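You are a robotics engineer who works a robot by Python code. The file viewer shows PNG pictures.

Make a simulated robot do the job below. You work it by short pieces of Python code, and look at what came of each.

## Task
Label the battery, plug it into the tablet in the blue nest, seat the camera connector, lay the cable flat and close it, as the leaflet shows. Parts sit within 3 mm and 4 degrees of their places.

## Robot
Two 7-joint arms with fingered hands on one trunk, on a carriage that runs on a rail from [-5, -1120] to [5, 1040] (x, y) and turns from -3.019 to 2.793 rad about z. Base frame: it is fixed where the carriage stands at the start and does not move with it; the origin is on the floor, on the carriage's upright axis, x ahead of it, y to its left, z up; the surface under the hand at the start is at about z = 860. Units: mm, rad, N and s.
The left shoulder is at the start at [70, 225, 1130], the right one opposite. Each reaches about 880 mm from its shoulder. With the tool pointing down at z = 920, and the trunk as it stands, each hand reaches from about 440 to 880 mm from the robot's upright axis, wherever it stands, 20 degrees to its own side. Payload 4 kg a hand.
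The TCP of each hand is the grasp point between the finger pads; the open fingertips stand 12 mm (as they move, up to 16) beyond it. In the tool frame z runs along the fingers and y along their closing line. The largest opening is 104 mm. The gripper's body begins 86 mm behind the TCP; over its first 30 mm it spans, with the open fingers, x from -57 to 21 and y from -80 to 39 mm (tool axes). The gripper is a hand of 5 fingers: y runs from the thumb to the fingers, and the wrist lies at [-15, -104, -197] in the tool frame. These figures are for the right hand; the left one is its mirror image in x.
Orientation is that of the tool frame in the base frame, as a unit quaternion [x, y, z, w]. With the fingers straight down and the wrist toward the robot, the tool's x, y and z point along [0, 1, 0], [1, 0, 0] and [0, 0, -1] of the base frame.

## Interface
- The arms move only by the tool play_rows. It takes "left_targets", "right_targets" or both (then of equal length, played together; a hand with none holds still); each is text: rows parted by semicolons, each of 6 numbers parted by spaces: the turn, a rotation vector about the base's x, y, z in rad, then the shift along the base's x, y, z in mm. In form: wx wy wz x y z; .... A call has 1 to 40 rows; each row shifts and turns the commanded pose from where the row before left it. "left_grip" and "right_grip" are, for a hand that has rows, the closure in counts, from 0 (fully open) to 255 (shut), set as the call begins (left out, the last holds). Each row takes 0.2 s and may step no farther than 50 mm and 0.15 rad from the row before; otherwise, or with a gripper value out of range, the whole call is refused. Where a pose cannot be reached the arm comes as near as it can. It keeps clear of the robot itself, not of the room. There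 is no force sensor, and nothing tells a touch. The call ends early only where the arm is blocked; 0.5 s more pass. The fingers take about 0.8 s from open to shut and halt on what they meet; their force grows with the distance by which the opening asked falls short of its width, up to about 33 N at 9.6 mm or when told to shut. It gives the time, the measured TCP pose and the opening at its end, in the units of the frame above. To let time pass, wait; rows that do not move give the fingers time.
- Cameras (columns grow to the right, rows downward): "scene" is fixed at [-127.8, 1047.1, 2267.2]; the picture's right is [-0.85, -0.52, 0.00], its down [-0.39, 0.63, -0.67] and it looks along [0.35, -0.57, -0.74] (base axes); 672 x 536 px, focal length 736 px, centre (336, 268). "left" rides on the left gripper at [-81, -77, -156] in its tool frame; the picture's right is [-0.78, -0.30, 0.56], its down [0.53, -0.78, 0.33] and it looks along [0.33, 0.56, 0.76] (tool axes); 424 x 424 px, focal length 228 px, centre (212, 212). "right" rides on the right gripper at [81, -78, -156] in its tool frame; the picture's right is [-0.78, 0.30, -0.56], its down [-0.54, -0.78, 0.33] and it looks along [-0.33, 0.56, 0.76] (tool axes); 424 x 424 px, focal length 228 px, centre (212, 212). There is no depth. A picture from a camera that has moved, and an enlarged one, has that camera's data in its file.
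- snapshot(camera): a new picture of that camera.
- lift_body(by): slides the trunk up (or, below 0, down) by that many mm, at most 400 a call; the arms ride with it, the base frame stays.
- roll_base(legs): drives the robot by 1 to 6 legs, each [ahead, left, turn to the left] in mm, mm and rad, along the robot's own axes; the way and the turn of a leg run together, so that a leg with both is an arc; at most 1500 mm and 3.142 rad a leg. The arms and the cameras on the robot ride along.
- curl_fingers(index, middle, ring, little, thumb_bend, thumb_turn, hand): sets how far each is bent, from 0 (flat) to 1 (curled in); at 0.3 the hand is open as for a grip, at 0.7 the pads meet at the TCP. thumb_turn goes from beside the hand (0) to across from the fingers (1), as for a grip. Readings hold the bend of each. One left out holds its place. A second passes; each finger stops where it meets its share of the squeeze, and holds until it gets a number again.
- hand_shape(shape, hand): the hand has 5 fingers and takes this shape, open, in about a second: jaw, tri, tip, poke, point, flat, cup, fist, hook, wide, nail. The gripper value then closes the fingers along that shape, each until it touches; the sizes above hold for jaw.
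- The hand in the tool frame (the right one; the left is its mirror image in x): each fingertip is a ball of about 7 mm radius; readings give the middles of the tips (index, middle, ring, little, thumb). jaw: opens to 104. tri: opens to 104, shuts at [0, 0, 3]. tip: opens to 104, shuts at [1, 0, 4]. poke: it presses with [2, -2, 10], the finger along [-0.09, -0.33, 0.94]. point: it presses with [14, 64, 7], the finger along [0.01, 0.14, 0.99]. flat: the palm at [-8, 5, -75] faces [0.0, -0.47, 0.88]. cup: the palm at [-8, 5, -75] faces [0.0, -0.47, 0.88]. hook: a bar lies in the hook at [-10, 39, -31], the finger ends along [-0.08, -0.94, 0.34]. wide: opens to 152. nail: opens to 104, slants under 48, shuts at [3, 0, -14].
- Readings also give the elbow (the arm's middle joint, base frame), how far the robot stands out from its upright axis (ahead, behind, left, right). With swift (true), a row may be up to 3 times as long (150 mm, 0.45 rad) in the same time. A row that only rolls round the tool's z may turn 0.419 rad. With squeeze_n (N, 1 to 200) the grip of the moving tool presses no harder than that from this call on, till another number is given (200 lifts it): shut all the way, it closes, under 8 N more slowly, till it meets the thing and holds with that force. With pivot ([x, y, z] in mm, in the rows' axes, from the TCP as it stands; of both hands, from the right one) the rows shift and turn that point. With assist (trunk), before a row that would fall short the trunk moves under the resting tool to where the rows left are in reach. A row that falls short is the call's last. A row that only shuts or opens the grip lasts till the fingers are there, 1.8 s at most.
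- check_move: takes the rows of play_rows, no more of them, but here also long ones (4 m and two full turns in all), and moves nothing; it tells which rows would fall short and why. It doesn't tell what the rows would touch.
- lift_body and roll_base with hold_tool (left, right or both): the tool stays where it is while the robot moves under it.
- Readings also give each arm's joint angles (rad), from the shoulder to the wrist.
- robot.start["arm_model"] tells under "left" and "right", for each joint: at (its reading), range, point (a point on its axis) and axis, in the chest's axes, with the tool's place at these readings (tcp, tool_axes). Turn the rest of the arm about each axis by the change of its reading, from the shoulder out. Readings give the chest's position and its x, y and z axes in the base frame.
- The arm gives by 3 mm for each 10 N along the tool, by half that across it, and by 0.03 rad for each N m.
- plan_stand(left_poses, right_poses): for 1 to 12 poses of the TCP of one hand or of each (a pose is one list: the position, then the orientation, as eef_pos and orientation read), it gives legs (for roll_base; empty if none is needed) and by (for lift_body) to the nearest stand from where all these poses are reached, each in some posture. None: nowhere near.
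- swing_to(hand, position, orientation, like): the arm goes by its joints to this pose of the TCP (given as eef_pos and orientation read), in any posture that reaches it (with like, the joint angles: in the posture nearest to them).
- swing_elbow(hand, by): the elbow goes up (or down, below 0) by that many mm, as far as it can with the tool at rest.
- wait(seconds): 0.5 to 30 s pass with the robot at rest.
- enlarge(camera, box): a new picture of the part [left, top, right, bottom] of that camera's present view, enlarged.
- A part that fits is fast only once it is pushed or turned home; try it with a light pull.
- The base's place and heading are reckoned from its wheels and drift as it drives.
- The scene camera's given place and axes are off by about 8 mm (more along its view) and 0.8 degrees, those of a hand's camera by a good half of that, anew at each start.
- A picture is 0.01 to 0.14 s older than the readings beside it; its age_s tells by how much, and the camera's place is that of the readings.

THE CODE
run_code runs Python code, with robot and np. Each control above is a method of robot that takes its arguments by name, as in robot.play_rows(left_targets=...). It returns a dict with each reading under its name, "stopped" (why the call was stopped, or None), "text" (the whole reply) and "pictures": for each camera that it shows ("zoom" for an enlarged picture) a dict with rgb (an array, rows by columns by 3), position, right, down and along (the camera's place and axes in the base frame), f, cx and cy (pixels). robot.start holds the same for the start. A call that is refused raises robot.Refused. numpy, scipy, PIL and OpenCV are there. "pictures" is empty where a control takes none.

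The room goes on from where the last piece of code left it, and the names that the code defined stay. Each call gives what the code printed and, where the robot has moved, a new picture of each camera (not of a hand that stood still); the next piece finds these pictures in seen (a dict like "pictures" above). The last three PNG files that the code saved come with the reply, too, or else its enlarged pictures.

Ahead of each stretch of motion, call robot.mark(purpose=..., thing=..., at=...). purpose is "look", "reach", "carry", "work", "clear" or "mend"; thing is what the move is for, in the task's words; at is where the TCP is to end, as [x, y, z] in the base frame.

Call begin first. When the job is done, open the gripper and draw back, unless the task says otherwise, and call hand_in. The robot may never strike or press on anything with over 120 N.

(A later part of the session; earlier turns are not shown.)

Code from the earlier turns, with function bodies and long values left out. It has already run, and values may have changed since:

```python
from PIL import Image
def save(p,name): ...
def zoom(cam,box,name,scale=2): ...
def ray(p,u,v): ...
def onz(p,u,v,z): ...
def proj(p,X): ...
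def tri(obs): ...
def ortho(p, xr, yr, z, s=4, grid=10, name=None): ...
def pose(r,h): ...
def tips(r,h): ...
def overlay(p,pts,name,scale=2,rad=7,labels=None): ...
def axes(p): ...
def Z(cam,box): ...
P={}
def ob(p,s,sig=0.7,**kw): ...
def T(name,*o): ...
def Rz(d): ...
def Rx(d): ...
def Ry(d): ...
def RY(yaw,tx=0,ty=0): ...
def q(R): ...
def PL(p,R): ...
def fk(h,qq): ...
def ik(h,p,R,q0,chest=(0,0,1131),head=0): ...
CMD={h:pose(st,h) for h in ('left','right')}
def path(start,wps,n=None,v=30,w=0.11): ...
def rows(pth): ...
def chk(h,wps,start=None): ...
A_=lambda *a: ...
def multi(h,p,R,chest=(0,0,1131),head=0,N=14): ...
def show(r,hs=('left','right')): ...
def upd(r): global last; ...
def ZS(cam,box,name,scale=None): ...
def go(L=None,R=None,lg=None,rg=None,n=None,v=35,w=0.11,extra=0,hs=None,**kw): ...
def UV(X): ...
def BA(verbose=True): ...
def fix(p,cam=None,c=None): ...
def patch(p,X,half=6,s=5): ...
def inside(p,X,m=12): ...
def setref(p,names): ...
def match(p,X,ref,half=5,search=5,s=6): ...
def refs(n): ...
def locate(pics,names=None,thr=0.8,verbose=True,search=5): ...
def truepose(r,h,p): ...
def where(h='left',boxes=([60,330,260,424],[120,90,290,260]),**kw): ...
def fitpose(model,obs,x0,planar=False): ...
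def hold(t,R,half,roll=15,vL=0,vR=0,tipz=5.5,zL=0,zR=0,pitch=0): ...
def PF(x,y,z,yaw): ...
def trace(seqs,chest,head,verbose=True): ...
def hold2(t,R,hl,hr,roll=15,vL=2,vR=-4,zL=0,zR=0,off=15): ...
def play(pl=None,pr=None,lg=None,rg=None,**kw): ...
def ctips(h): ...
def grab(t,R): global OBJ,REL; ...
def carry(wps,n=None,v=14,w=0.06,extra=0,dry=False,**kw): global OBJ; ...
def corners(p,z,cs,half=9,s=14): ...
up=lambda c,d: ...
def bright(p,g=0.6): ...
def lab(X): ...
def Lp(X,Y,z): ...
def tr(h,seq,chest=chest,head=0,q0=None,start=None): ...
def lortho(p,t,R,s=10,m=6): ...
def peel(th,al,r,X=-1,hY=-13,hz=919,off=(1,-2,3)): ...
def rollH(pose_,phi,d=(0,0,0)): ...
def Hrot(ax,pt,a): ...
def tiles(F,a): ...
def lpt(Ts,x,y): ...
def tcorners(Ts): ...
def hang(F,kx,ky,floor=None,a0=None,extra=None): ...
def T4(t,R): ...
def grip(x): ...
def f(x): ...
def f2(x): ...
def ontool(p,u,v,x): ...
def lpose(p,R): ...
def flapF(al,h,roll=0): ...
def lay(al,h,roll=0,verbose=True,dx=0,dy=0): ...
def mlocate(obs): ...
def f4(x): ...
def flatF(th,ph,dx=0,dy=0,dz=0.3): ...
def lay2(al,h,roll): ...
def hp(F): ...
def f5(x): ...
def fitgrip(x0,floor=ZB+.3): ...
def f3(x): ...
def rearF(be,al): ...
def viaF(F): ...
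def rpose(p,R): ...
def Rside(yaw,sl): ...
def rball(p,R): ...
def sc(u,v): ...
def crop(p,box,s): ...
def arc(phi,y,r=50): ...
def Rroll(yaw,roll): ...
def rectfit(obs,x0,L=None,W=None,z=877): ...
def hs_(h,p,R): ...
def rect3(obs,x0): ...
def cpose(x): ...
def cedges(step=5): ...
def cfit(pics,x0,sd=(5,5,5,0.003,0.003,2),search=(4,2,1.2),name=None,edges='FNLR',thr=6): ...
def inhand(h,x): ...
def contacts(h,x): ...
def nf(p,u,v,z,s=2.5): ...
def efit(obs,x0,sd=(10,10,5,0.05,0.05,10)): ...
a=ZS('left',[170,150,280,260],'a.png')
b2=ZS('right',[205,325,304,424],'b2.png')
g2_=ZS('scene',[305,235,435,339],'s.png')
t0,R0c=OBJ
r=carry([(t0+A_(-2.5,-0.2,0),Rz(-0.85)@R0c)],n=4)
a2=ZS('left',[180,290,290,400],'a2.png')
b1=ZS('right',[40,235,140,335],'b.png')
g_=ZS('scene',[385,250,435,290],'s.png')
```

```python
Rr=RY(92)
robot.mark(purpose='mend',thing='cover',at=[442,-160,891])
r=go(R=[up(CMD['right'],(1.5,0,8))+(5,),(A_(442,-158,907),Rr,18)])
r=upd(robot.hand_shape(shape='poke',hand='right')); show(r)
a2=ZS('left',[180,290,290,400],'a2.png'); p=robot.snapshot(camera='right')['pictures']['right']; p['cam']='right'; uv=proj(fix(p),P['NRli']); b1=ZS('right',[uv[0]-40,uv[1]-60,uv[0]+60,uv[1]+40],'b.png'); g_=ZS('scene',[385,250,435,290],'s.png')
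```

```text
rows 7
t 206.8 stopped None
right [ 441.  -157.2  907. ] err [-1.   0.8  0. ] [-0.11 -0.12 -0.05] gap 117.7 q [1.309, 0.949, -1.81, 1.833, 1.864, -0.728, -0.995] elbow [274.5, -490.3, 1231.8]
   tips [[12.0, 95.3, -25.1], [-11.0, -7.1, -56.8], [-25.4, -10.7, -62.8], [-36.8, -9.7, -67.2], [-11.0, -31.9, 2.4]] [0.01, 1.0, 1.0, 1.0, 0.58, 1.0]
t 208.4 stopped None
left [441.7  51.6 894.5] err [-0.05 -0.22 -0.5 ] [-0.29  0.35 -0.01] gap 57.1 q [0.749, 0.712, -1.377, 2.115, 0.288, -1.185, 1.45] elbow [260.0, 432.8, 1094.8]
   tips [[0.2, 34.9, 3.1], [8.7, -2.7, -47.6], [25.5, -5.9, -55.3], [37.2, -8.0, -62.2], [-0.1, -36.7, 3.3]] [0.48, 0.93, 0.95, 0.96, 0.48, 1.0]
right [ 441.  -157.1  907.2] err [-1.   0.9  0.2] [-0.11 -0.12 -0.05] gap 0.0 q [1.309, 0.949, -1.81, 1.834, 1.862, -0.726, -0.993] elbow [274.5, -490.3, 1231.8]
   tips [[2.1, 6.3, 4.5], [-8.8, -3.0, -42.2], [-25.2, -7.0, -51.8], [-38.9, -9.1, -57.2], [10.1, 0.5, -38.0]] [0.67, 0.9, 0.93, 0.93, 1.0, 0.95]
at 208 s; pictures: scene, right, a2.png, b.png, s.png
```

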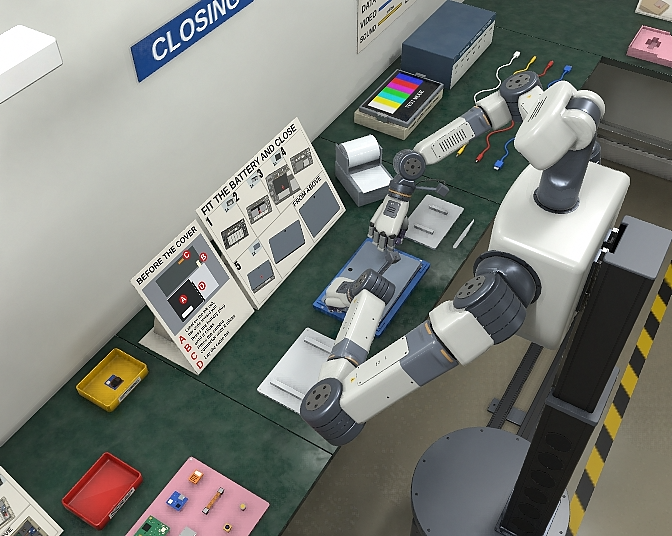

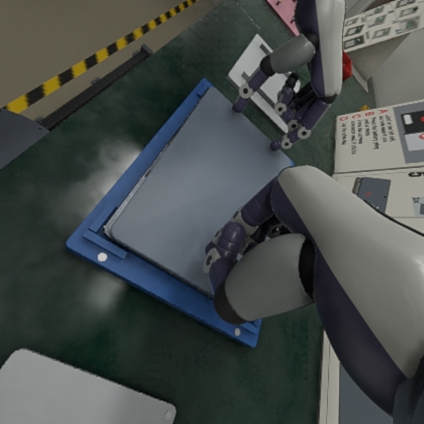

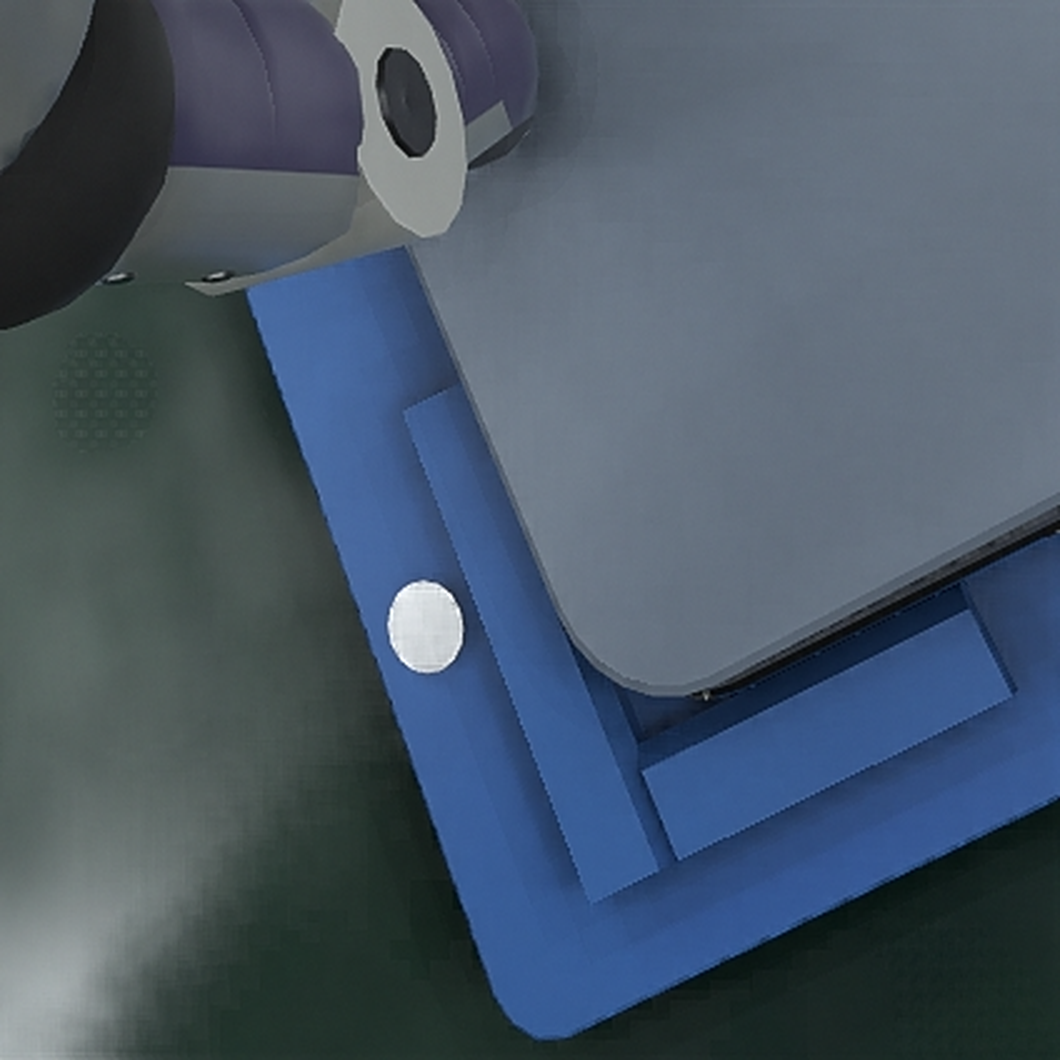

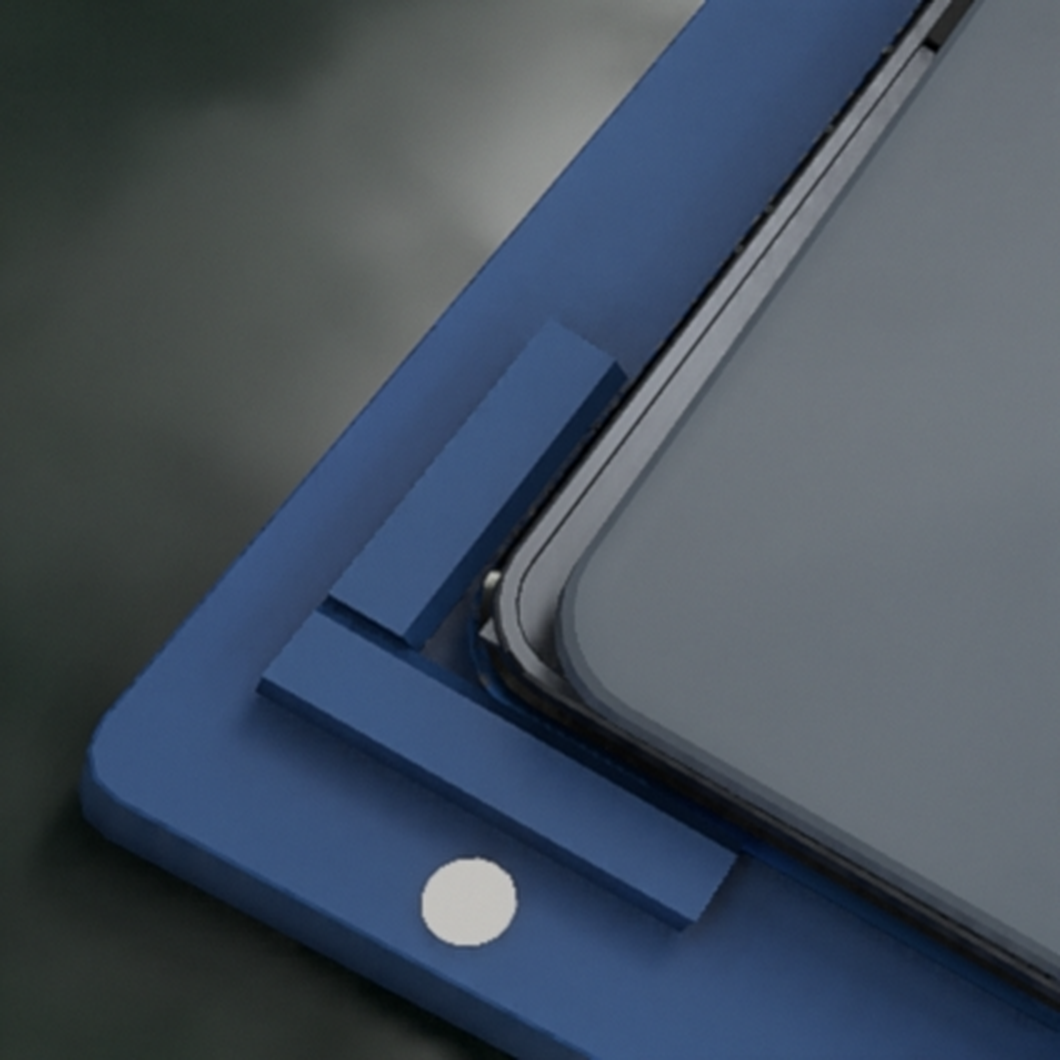

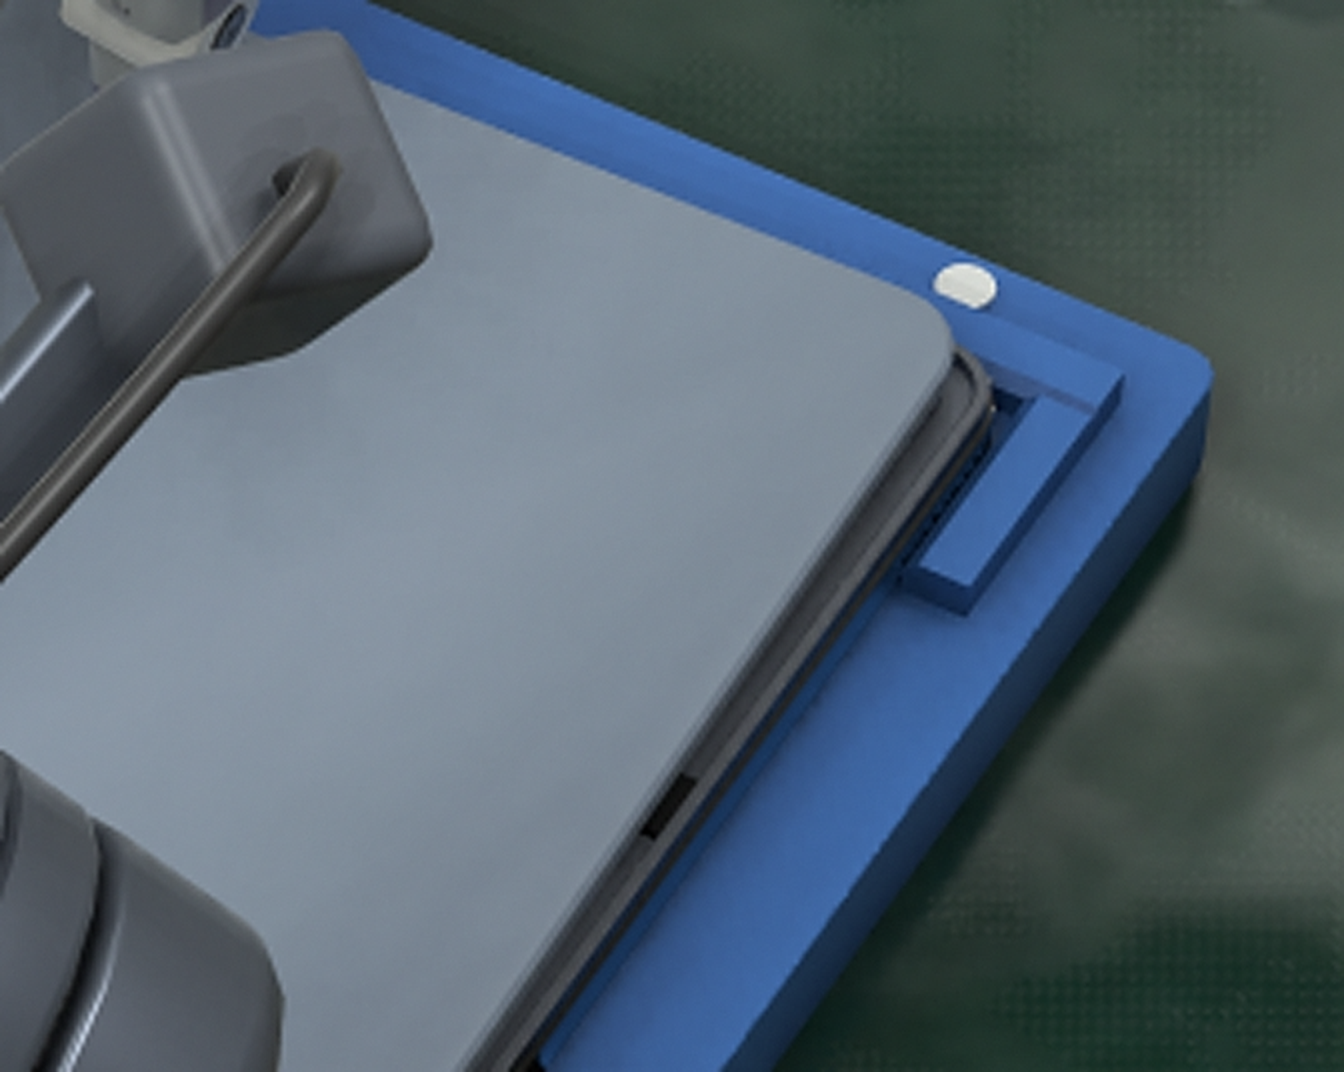

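```python
r=go(R=[(A_(442,-158,896),Rr,7),(A_(442,-158,891.3),Rr,2.5)],hs=['right'])
r=go(L=[up(CMD['left'],(0,-1.5,0))],R=[up(CMD['right'],(-5,-1.5,0))],n=4); print(r['chest axes'])
a2=ZS('left',[180,290,290,400],'a2.png'); p=robot.snapshot(camera='right')['pictures']['right']; p['cam']='right'; uv=proj(fix(p),P['NRli']); b1=ZS('right',[uv[0]-40,uv[1]-60,uv[0]+60,uv[1]+40],'b.png'); g_=ZS('scene',[385,250,435,290],'s.png')
```

```text
rows 6
t 210.3 stopped None
right [ 440.9 -156.8  893.7] err [-1.1  1.2  2.4] [ 0.   -0.23 -0.05] gap 0.0 q [1.276, 0.935, -1.806, 1.805, 1.861, -0.709, -1.019] elbow [278.0, -486.7, 1221.9]
   tips [[2.5, -1.0, 1.1], [-9.2, -3.9, -47.0], [-24.8, -6.8, -55.1], [-37.6, -8.5, -61.5], [6.7, -3.0, -41.1]] [0.71, 0.93, 0.95, 0.96, 1.0, 1.0]
rows 4
t 211.5 stopped None
left [441.5  50.5 894.6] err [-0.25  0.18 -0.4 ] [0.01 0.01 0.03] gap 57.9 q [0.747, 0.707, -1.379, 2.112, 0.278, -1.187, 1.45] elbow [256.8, 429.7, 1096.0]
   tips [[0.5, 35.0, 3.9], [8.7, -2.7, -47.6], [25.5, -5.9, -55.3], [37.2, -8.0, -62.2], [-1.5, -37.7, 2.9]] [0.48, 0.93, 0.95, 0.96, 0.47, 0.99]
right [ 437.6 -158.   892.8] err [0.6 1.5 1.5] [-0.11 -0.12 -0.05] gap 0.0 q [1.272, 0.946, -1.81, 1.819, 1.85, -0.705, -1.014] elbow [272.2, -490.2, 1225.1]
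   tips [[1.3, -1.7, 3.5], [-9.2, -3.9, -47.0], [-24.8, -6.8, -55.1], [-37.6, -8.5, -61.5], [6.7, -3.0, -41.1]] [0.71, 0.93, 0.95, 0.96, 1.0, 1.0]
[[1.0, 0.0, 0.0003], [0.0, 1.0, -0.0002], [-0.0003, 0.0002, 1.0]]
at 211 s; pictures: scene, right, a2.png, b.png, s.png
```

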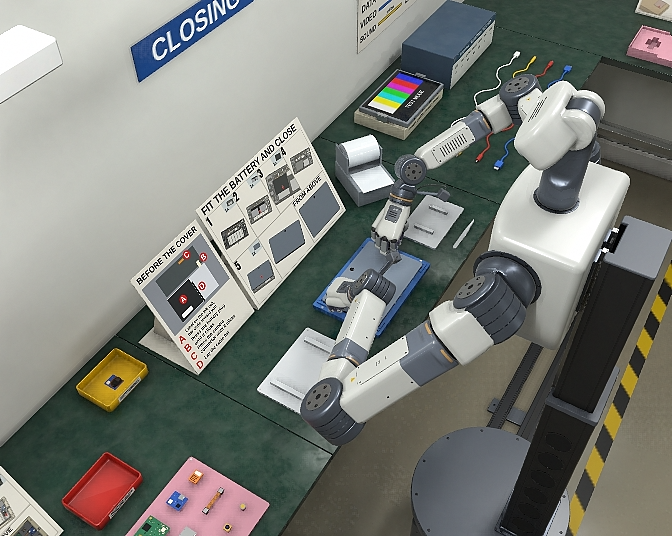

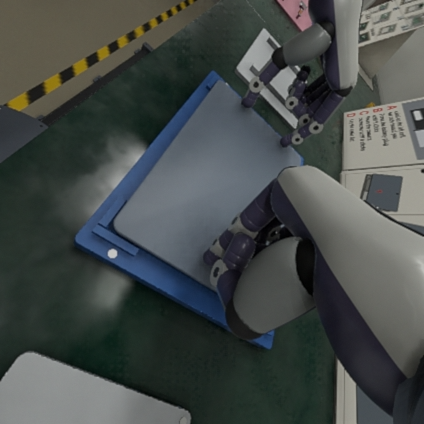

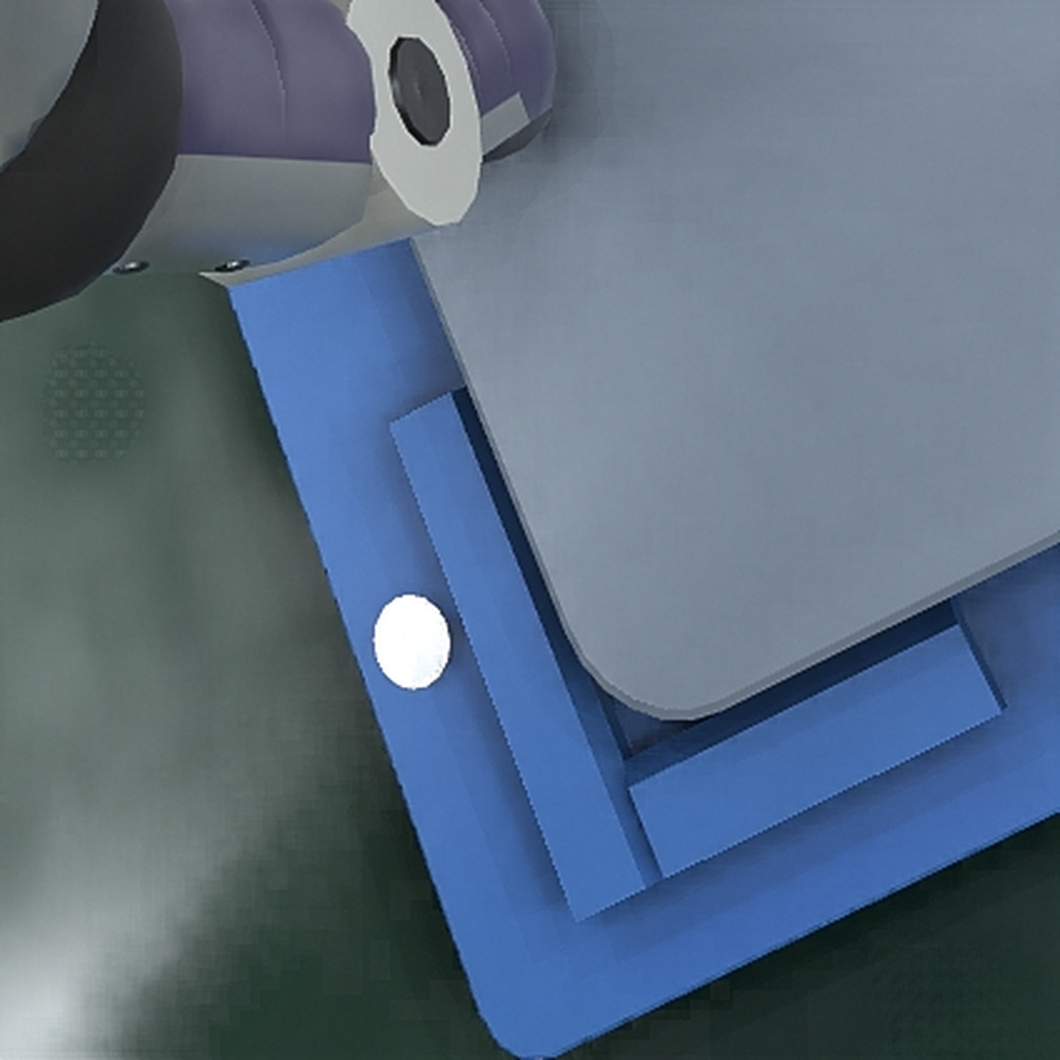

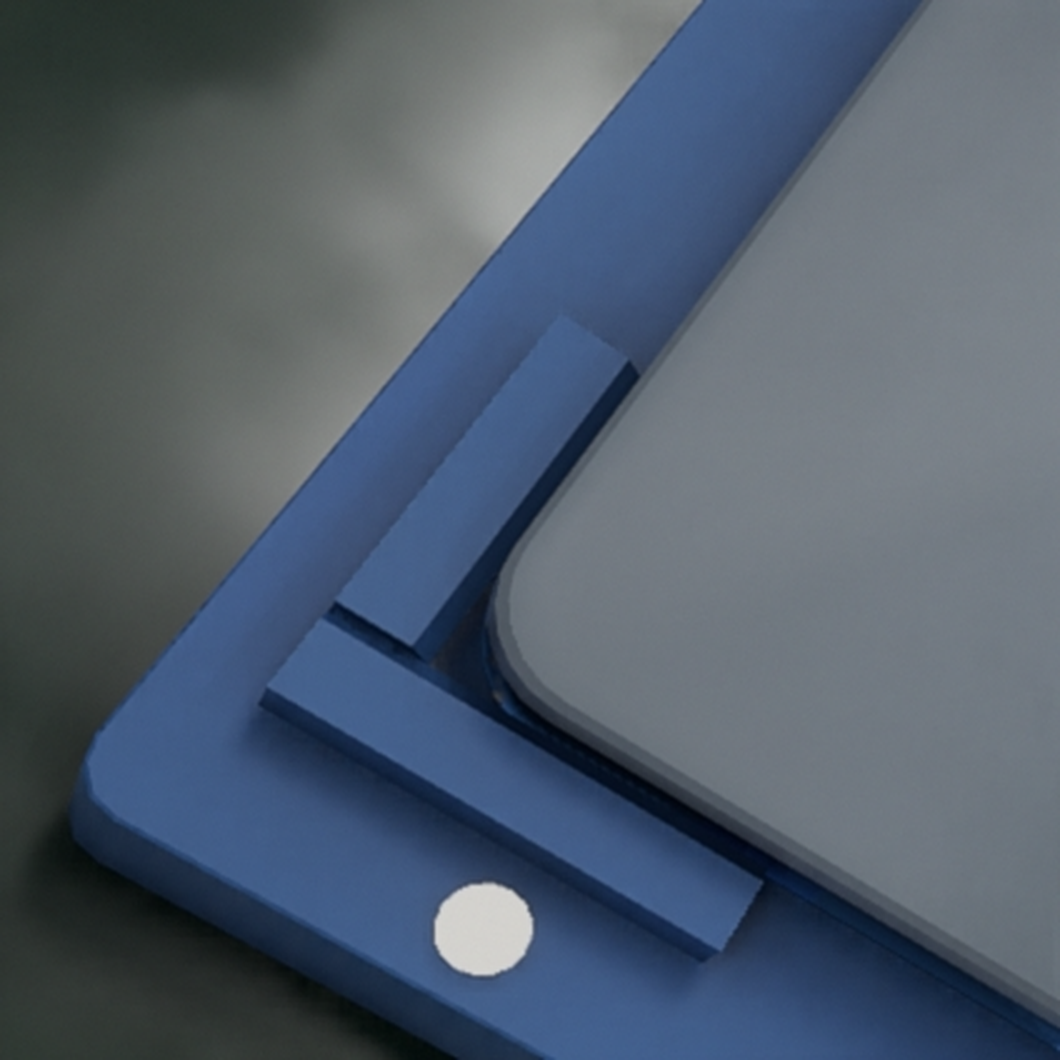

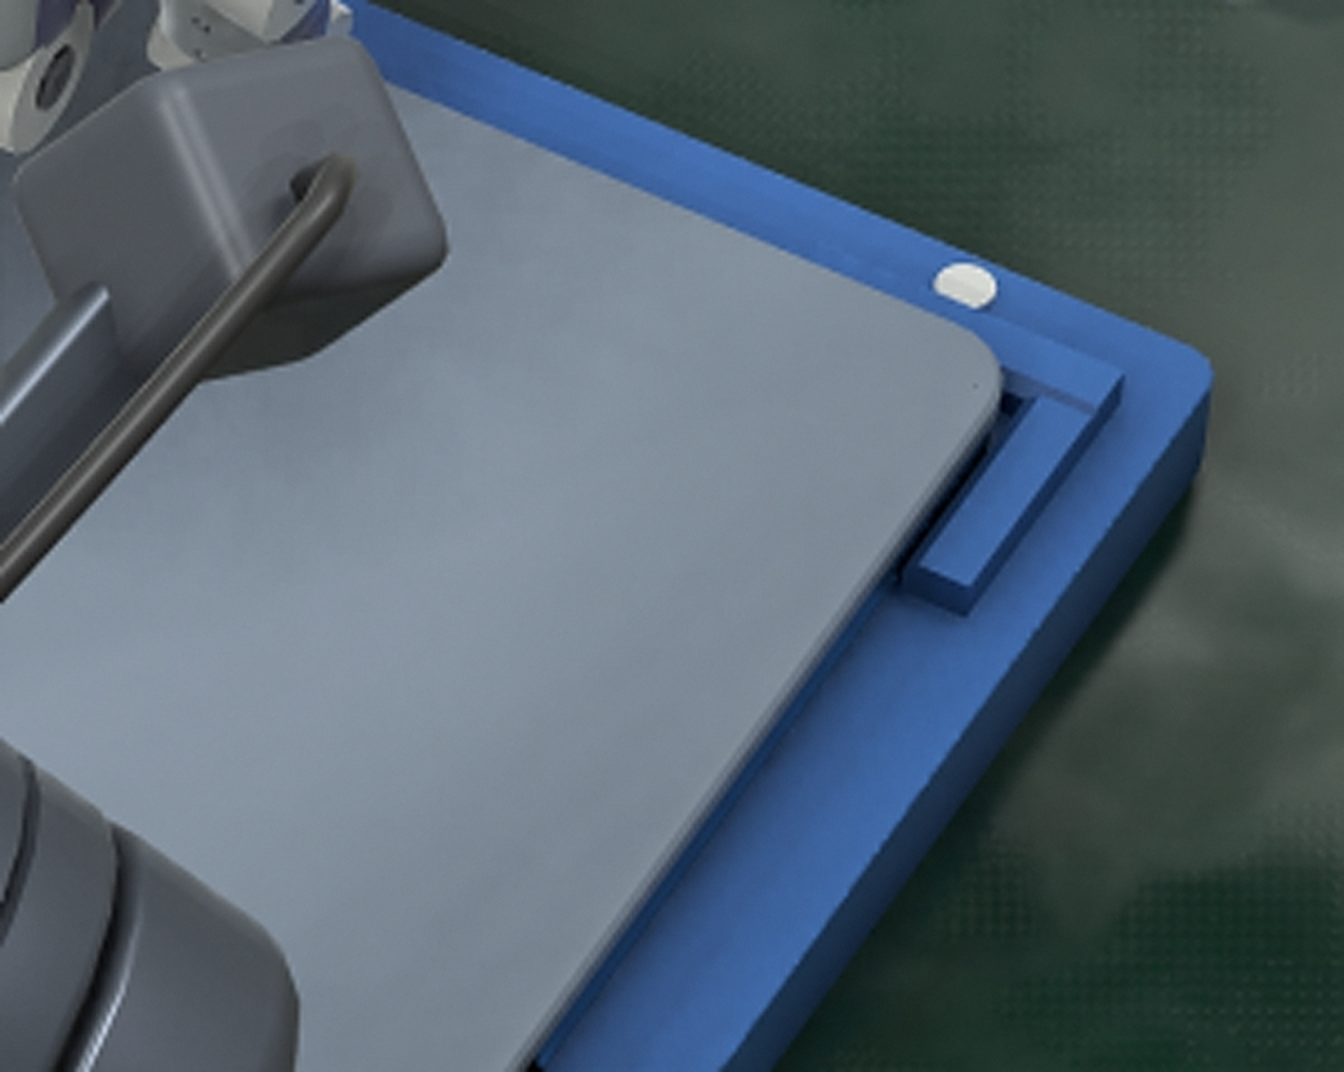

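```python
a=ZS('left',[170,150,280,260],'a.png'); g2_=ZS('scene',[305,235,435,339],'s.png'); b3=ZS('right',[170,55,250,135],'b3.png')
```

```text
at 211 s; pictures: a.png, s.png, b3.png
```

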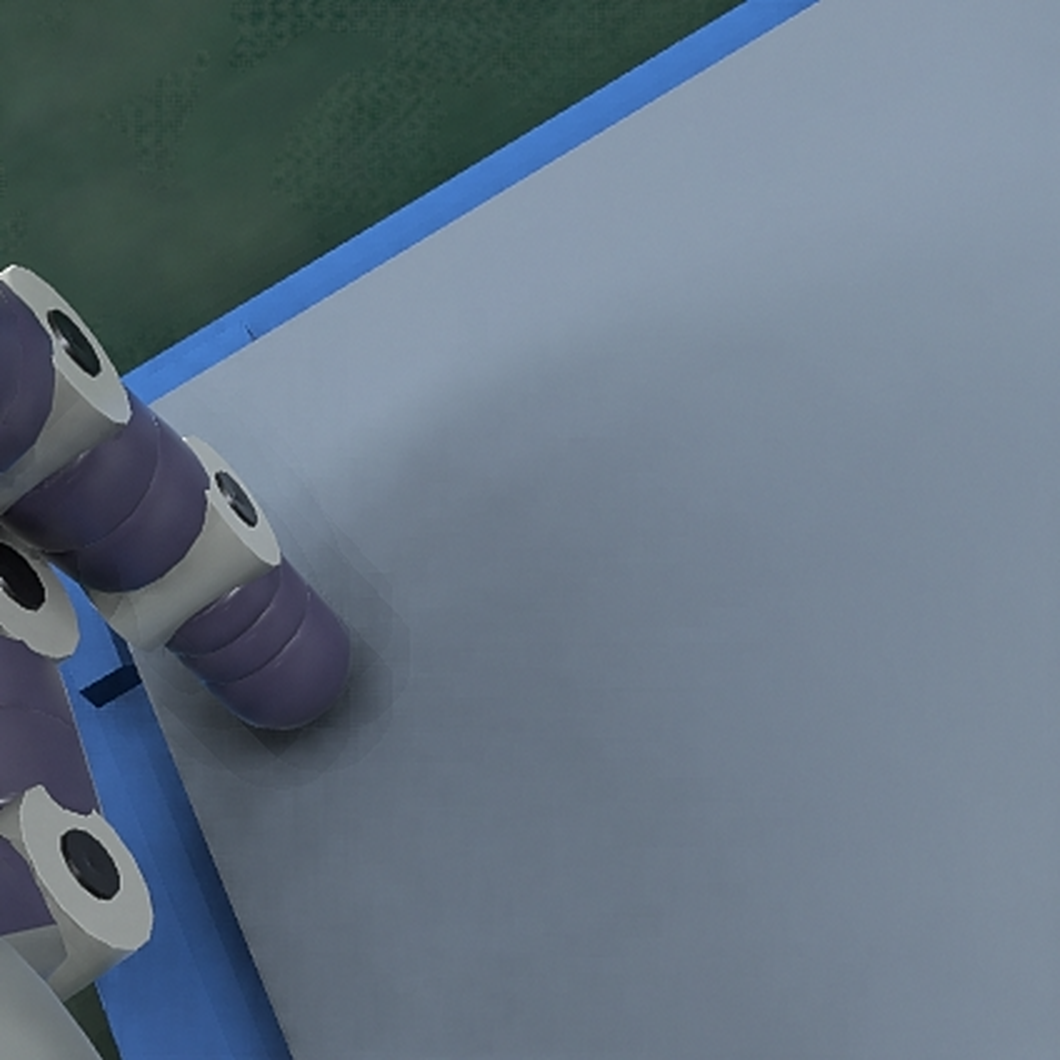

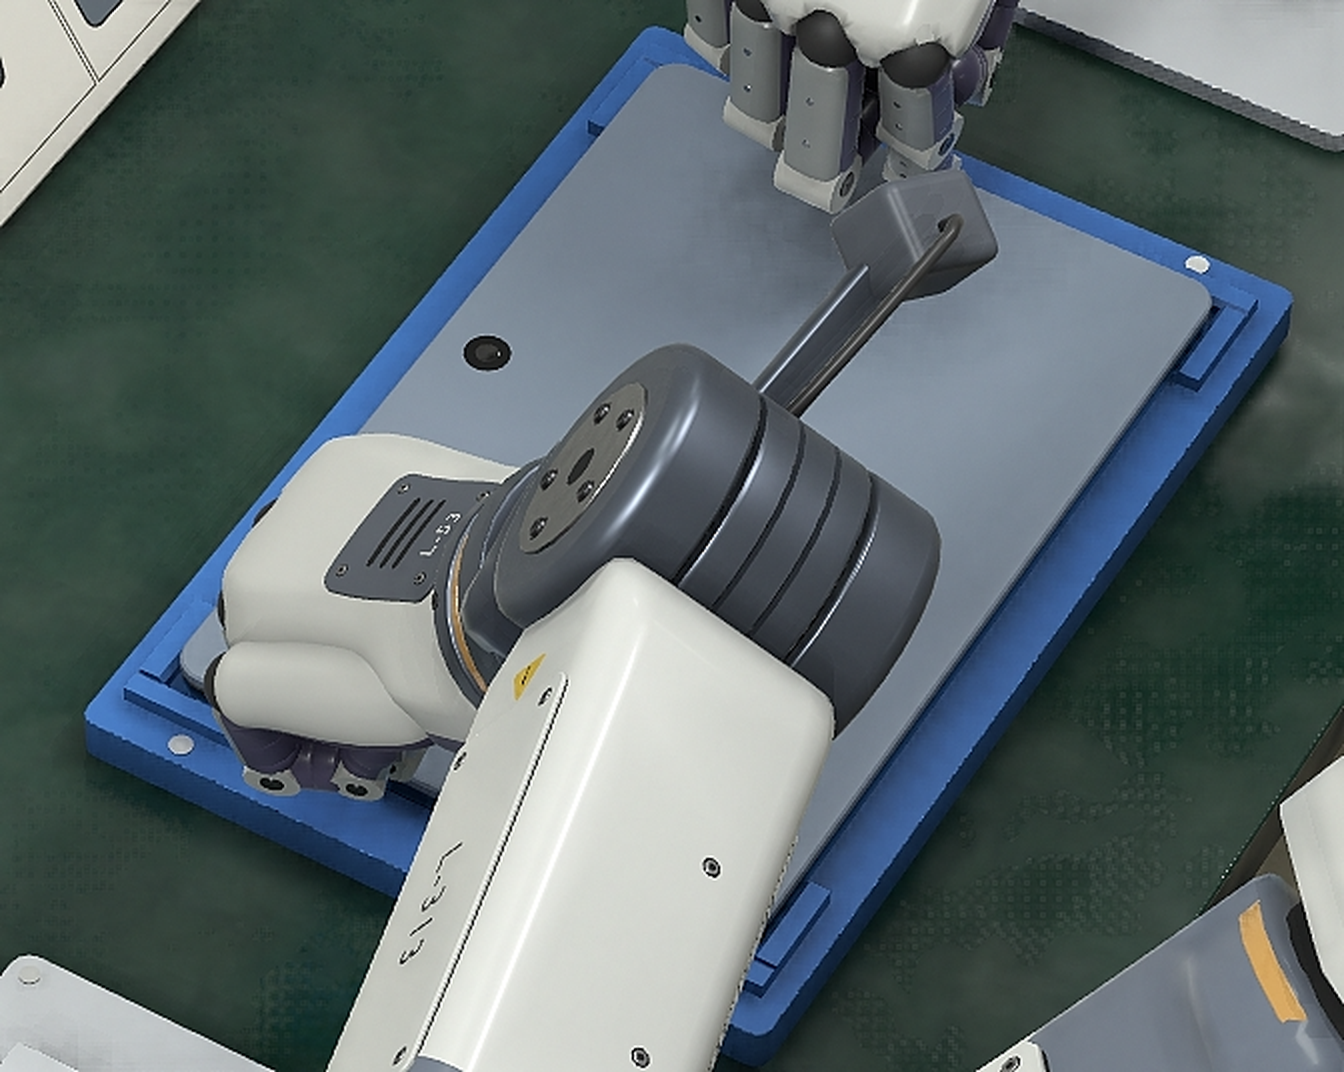

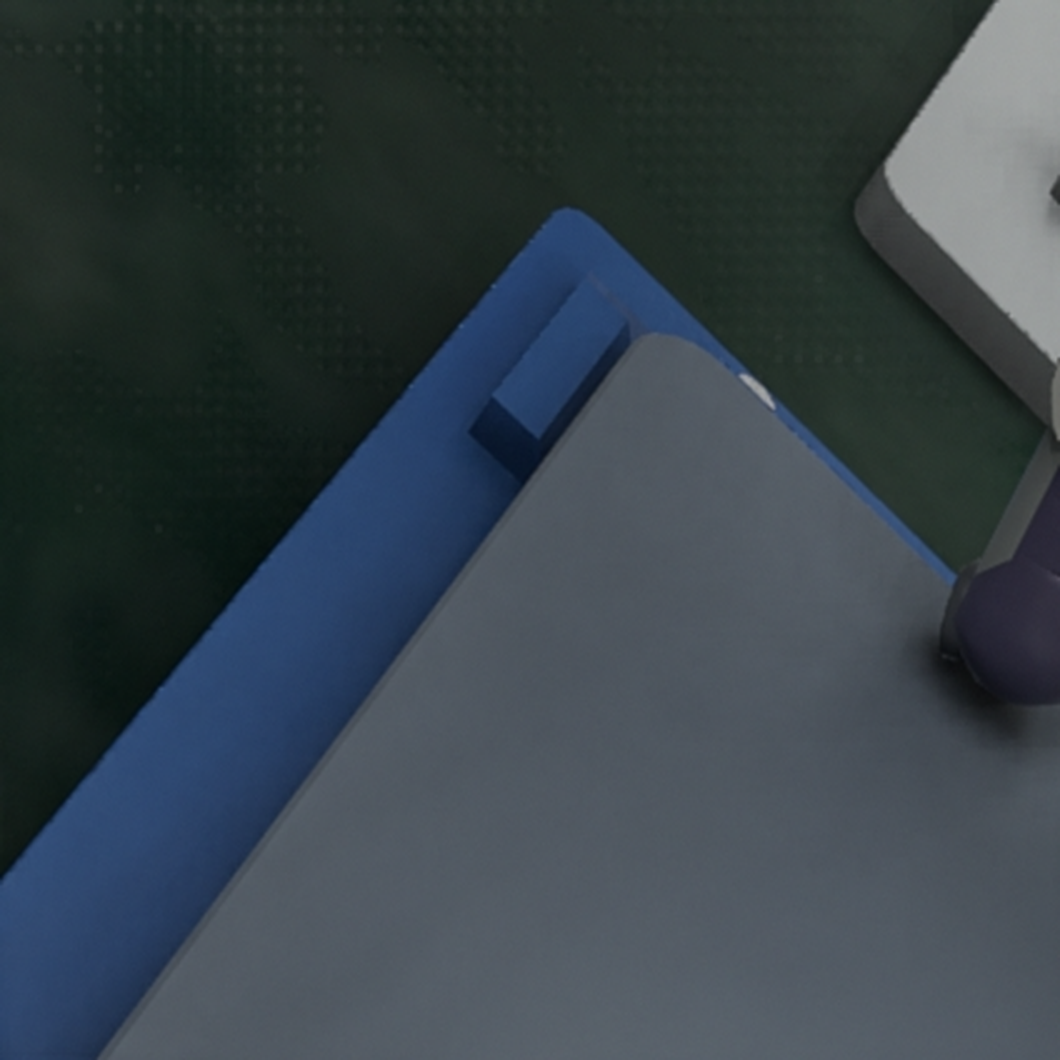

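```python
mlocate([(a2,2.5,{'ndotNL':(412,642),'NLsi':(450,392),'NLso':(390,423),'NLco':(580,921),'NLci':(646,888),'NLli':(629,789),'NLlo':(666,877),'NLeo':(1002,711),'NLei':(958,625)}),(a,2.5,{'FLso':(79,692)})])
mlocate([(b1,2.5,{'ndotNR':(483,929),'NRco':(268,687),'NRci':(326,617),'NRsi':(764,883),'NRso':(721,951),'NRlo':(338,599),'NRli':(414,646),'NRei':(629,360),'NReo':(562,313)}),(b3,2.5,{'NLeo':(492,398),'NLei':(537,438),'NLli':(630,321),'NLlo':(587,278)})])
xc=efit([(a2,2.5,'L',410,240,-1),(a2,2.5,'L',578,655,-1),(a2,2.5,'N',730,708,-3.2),(a2,2.5,'N',1060,543,-3.2),(a,2.5,'L',130,643,-1),(a,2.5,'L',292,1060,-1),(a,2.5,'F',150,403,-1),(a,2.5,'F',820,0,-1),
 (b1,2.5,'N',520,537,-3.2),(b1,2.5,'N',920,0,-3.2),(b1,2.5,'R',545,720,-3.2),(b1,2.5,'R',1060,1025,-3.2),(b3,2.5,'N',98,1060,-3.2),(b3,2.5,'N',632,345,-3.2),(b3,2.5,'L',720,362,-1),(b3,2.5,'L',950,585,-1),
 (g_,2,'R',385,82,-1),(g_,2,'R',955,322,-1),(g_,2,'N',990,430,-3.2),(g_,2,'N',517,1072,-3.2),(g2_,2,'F',650,75,-1),(g2_,2,'F',365,428,-1),(g2_,2,'F',184,651,-1),(g2_,2,'N',785,897,-3.2)],[441,-57,883,0,0,0])
T('lens',(g2_,2,487,353),(Z('left',[270,125,310,165]),1,212,212)) if False else None
```

```text
[-0.34 -0.04  0.06] [-1.37 -0.    2.4 ] [ 0.6 -0.2  1.9 -0.4 -1.2  1.4 -3.7  0.4  1.1 -1.5 -1.  -2.3 -0.8  1.6  0.9  1.9  0.2 -2.  -0.   0.5 -1.  -0.1  0.2 -1.  -0.   1.7]
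[-0.22 -0.09 -0.1 ] [ 1.02 -1.4   0.16] [ 1.  -0.1  0.2  0.6 -0.9 -0.5 -0.1 -2.4 -0.9  0.6 -1.6  0.5  0.7  1.   2.3 -0.8  0.1 -0.5 -0.3 -0.7  1.3  2.8  0.1  0.2 -1.  -0.3 -0.6 -0.3 -0.3
  0.7 -1.   0.1]
cover [438.71 -57.57 881.72] tilt [-0.1  -0.58] yaw -0.37 [ 0.  -0.1  0.1 -0.  -0.2  0.2 -0.1 -0.1  0.2  0.3 -0.1  0.1 -0.   0.  -0.  -0.   0.4 -0.1  0.1 -0.4 -0.5  0.1  0.3 -0.5]
 NL,NR,FL,FR [[-80.5, 119.4, 880.7], [-80.7, -120.9, 881.1], [79.0, 119.3, 882.3], [78.8, -121.0, 882.7]]
at 211 s; pictures: none, as the robot has not moved
```

```python
BX={'NR':[412,256,434,274],'FL':[312,290,334,308],'NL':[370,312,392,330],'FR':[356,234,378,252]}
def corners():
    return {k:Z('scene',b_) for k,b_ in BX.items()}
def cmp_(c0,c1,name):
    top=np.hstack([c0[k]['rgb'][::2,::2] for k in BX]); bot=np.hstack([c1[k]['rgb'][::2,::2] for k in BX]); d_=np.clip(128+3*(bot.astype(int)-top),0,255).astype(np.uint8)
    Image.fromarray(np.vstack([top,bot,d_])).save(name)
k0=corners()
robot.mark(purpose='work',thing='cover',at=list(map(float,CMD['right'][0]+A_(0,0,-6))))
r=go(L=[up(CMD['left'],(0,0,-6))],R=[up(CMD['right'],(0.5,0,-6))],n=4,extra=1); print(r['chest axes'])
k1=corners(); cmp_(k0,k1,'k.png')
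a2=ZS('left',[180,290,290,400],'a2.png'); g_=ZS('scene',[385,250,435,290],'s.png')
```

```text
rows 5
t 212.7 stopped None
left [440.8  50.2 893.5] err [-0.95 -0.12  4.5 ] [-0.14  0.16 -0.15] gap 56.2 q [0.745, 0.705, -1.379, 2.107, 0.281, -1.18, 1.449] elbow [256.8, 429.7, 1096.0]
   tips [[0.5, 35.0, 3.9], [8.7, -2.7, -47.6], [25.5, -5.9, -55.3], [37.2, -8.0, -62.2], [-0.1, -36.0, 2.5]] [0.48, 0.93, 0.95, 0.96, 0.49, 1.0]
right [ 437.7 -157.6  891.3] err [0.2 1.9 6. ] [ 0.12 -0.34 -0.17] gap 0.0 q [1.267, 0.942, -1.806, 1.813, 1.852, -0.702, -1.019] elbow [275.3, -489.2, 1221.4]
   tips [[1.6, -0.2, 3.9], [-9.2, -3.9, -47.0], [-24.8, -6.8, -55.1], [-37.6, -8.5, -61.5], [6.7, -3.0, -41.1]] [0.71, 0.93, 0.95, 0.96, 1.0, 1.0]
[[1.0, 0.0, 0.0018], [0.0, 1.0, -0.0001], [-0.0018, 0.0001, 1.0]]
at 213 s; pictures: scene, k.png, a2.png, s.png
```

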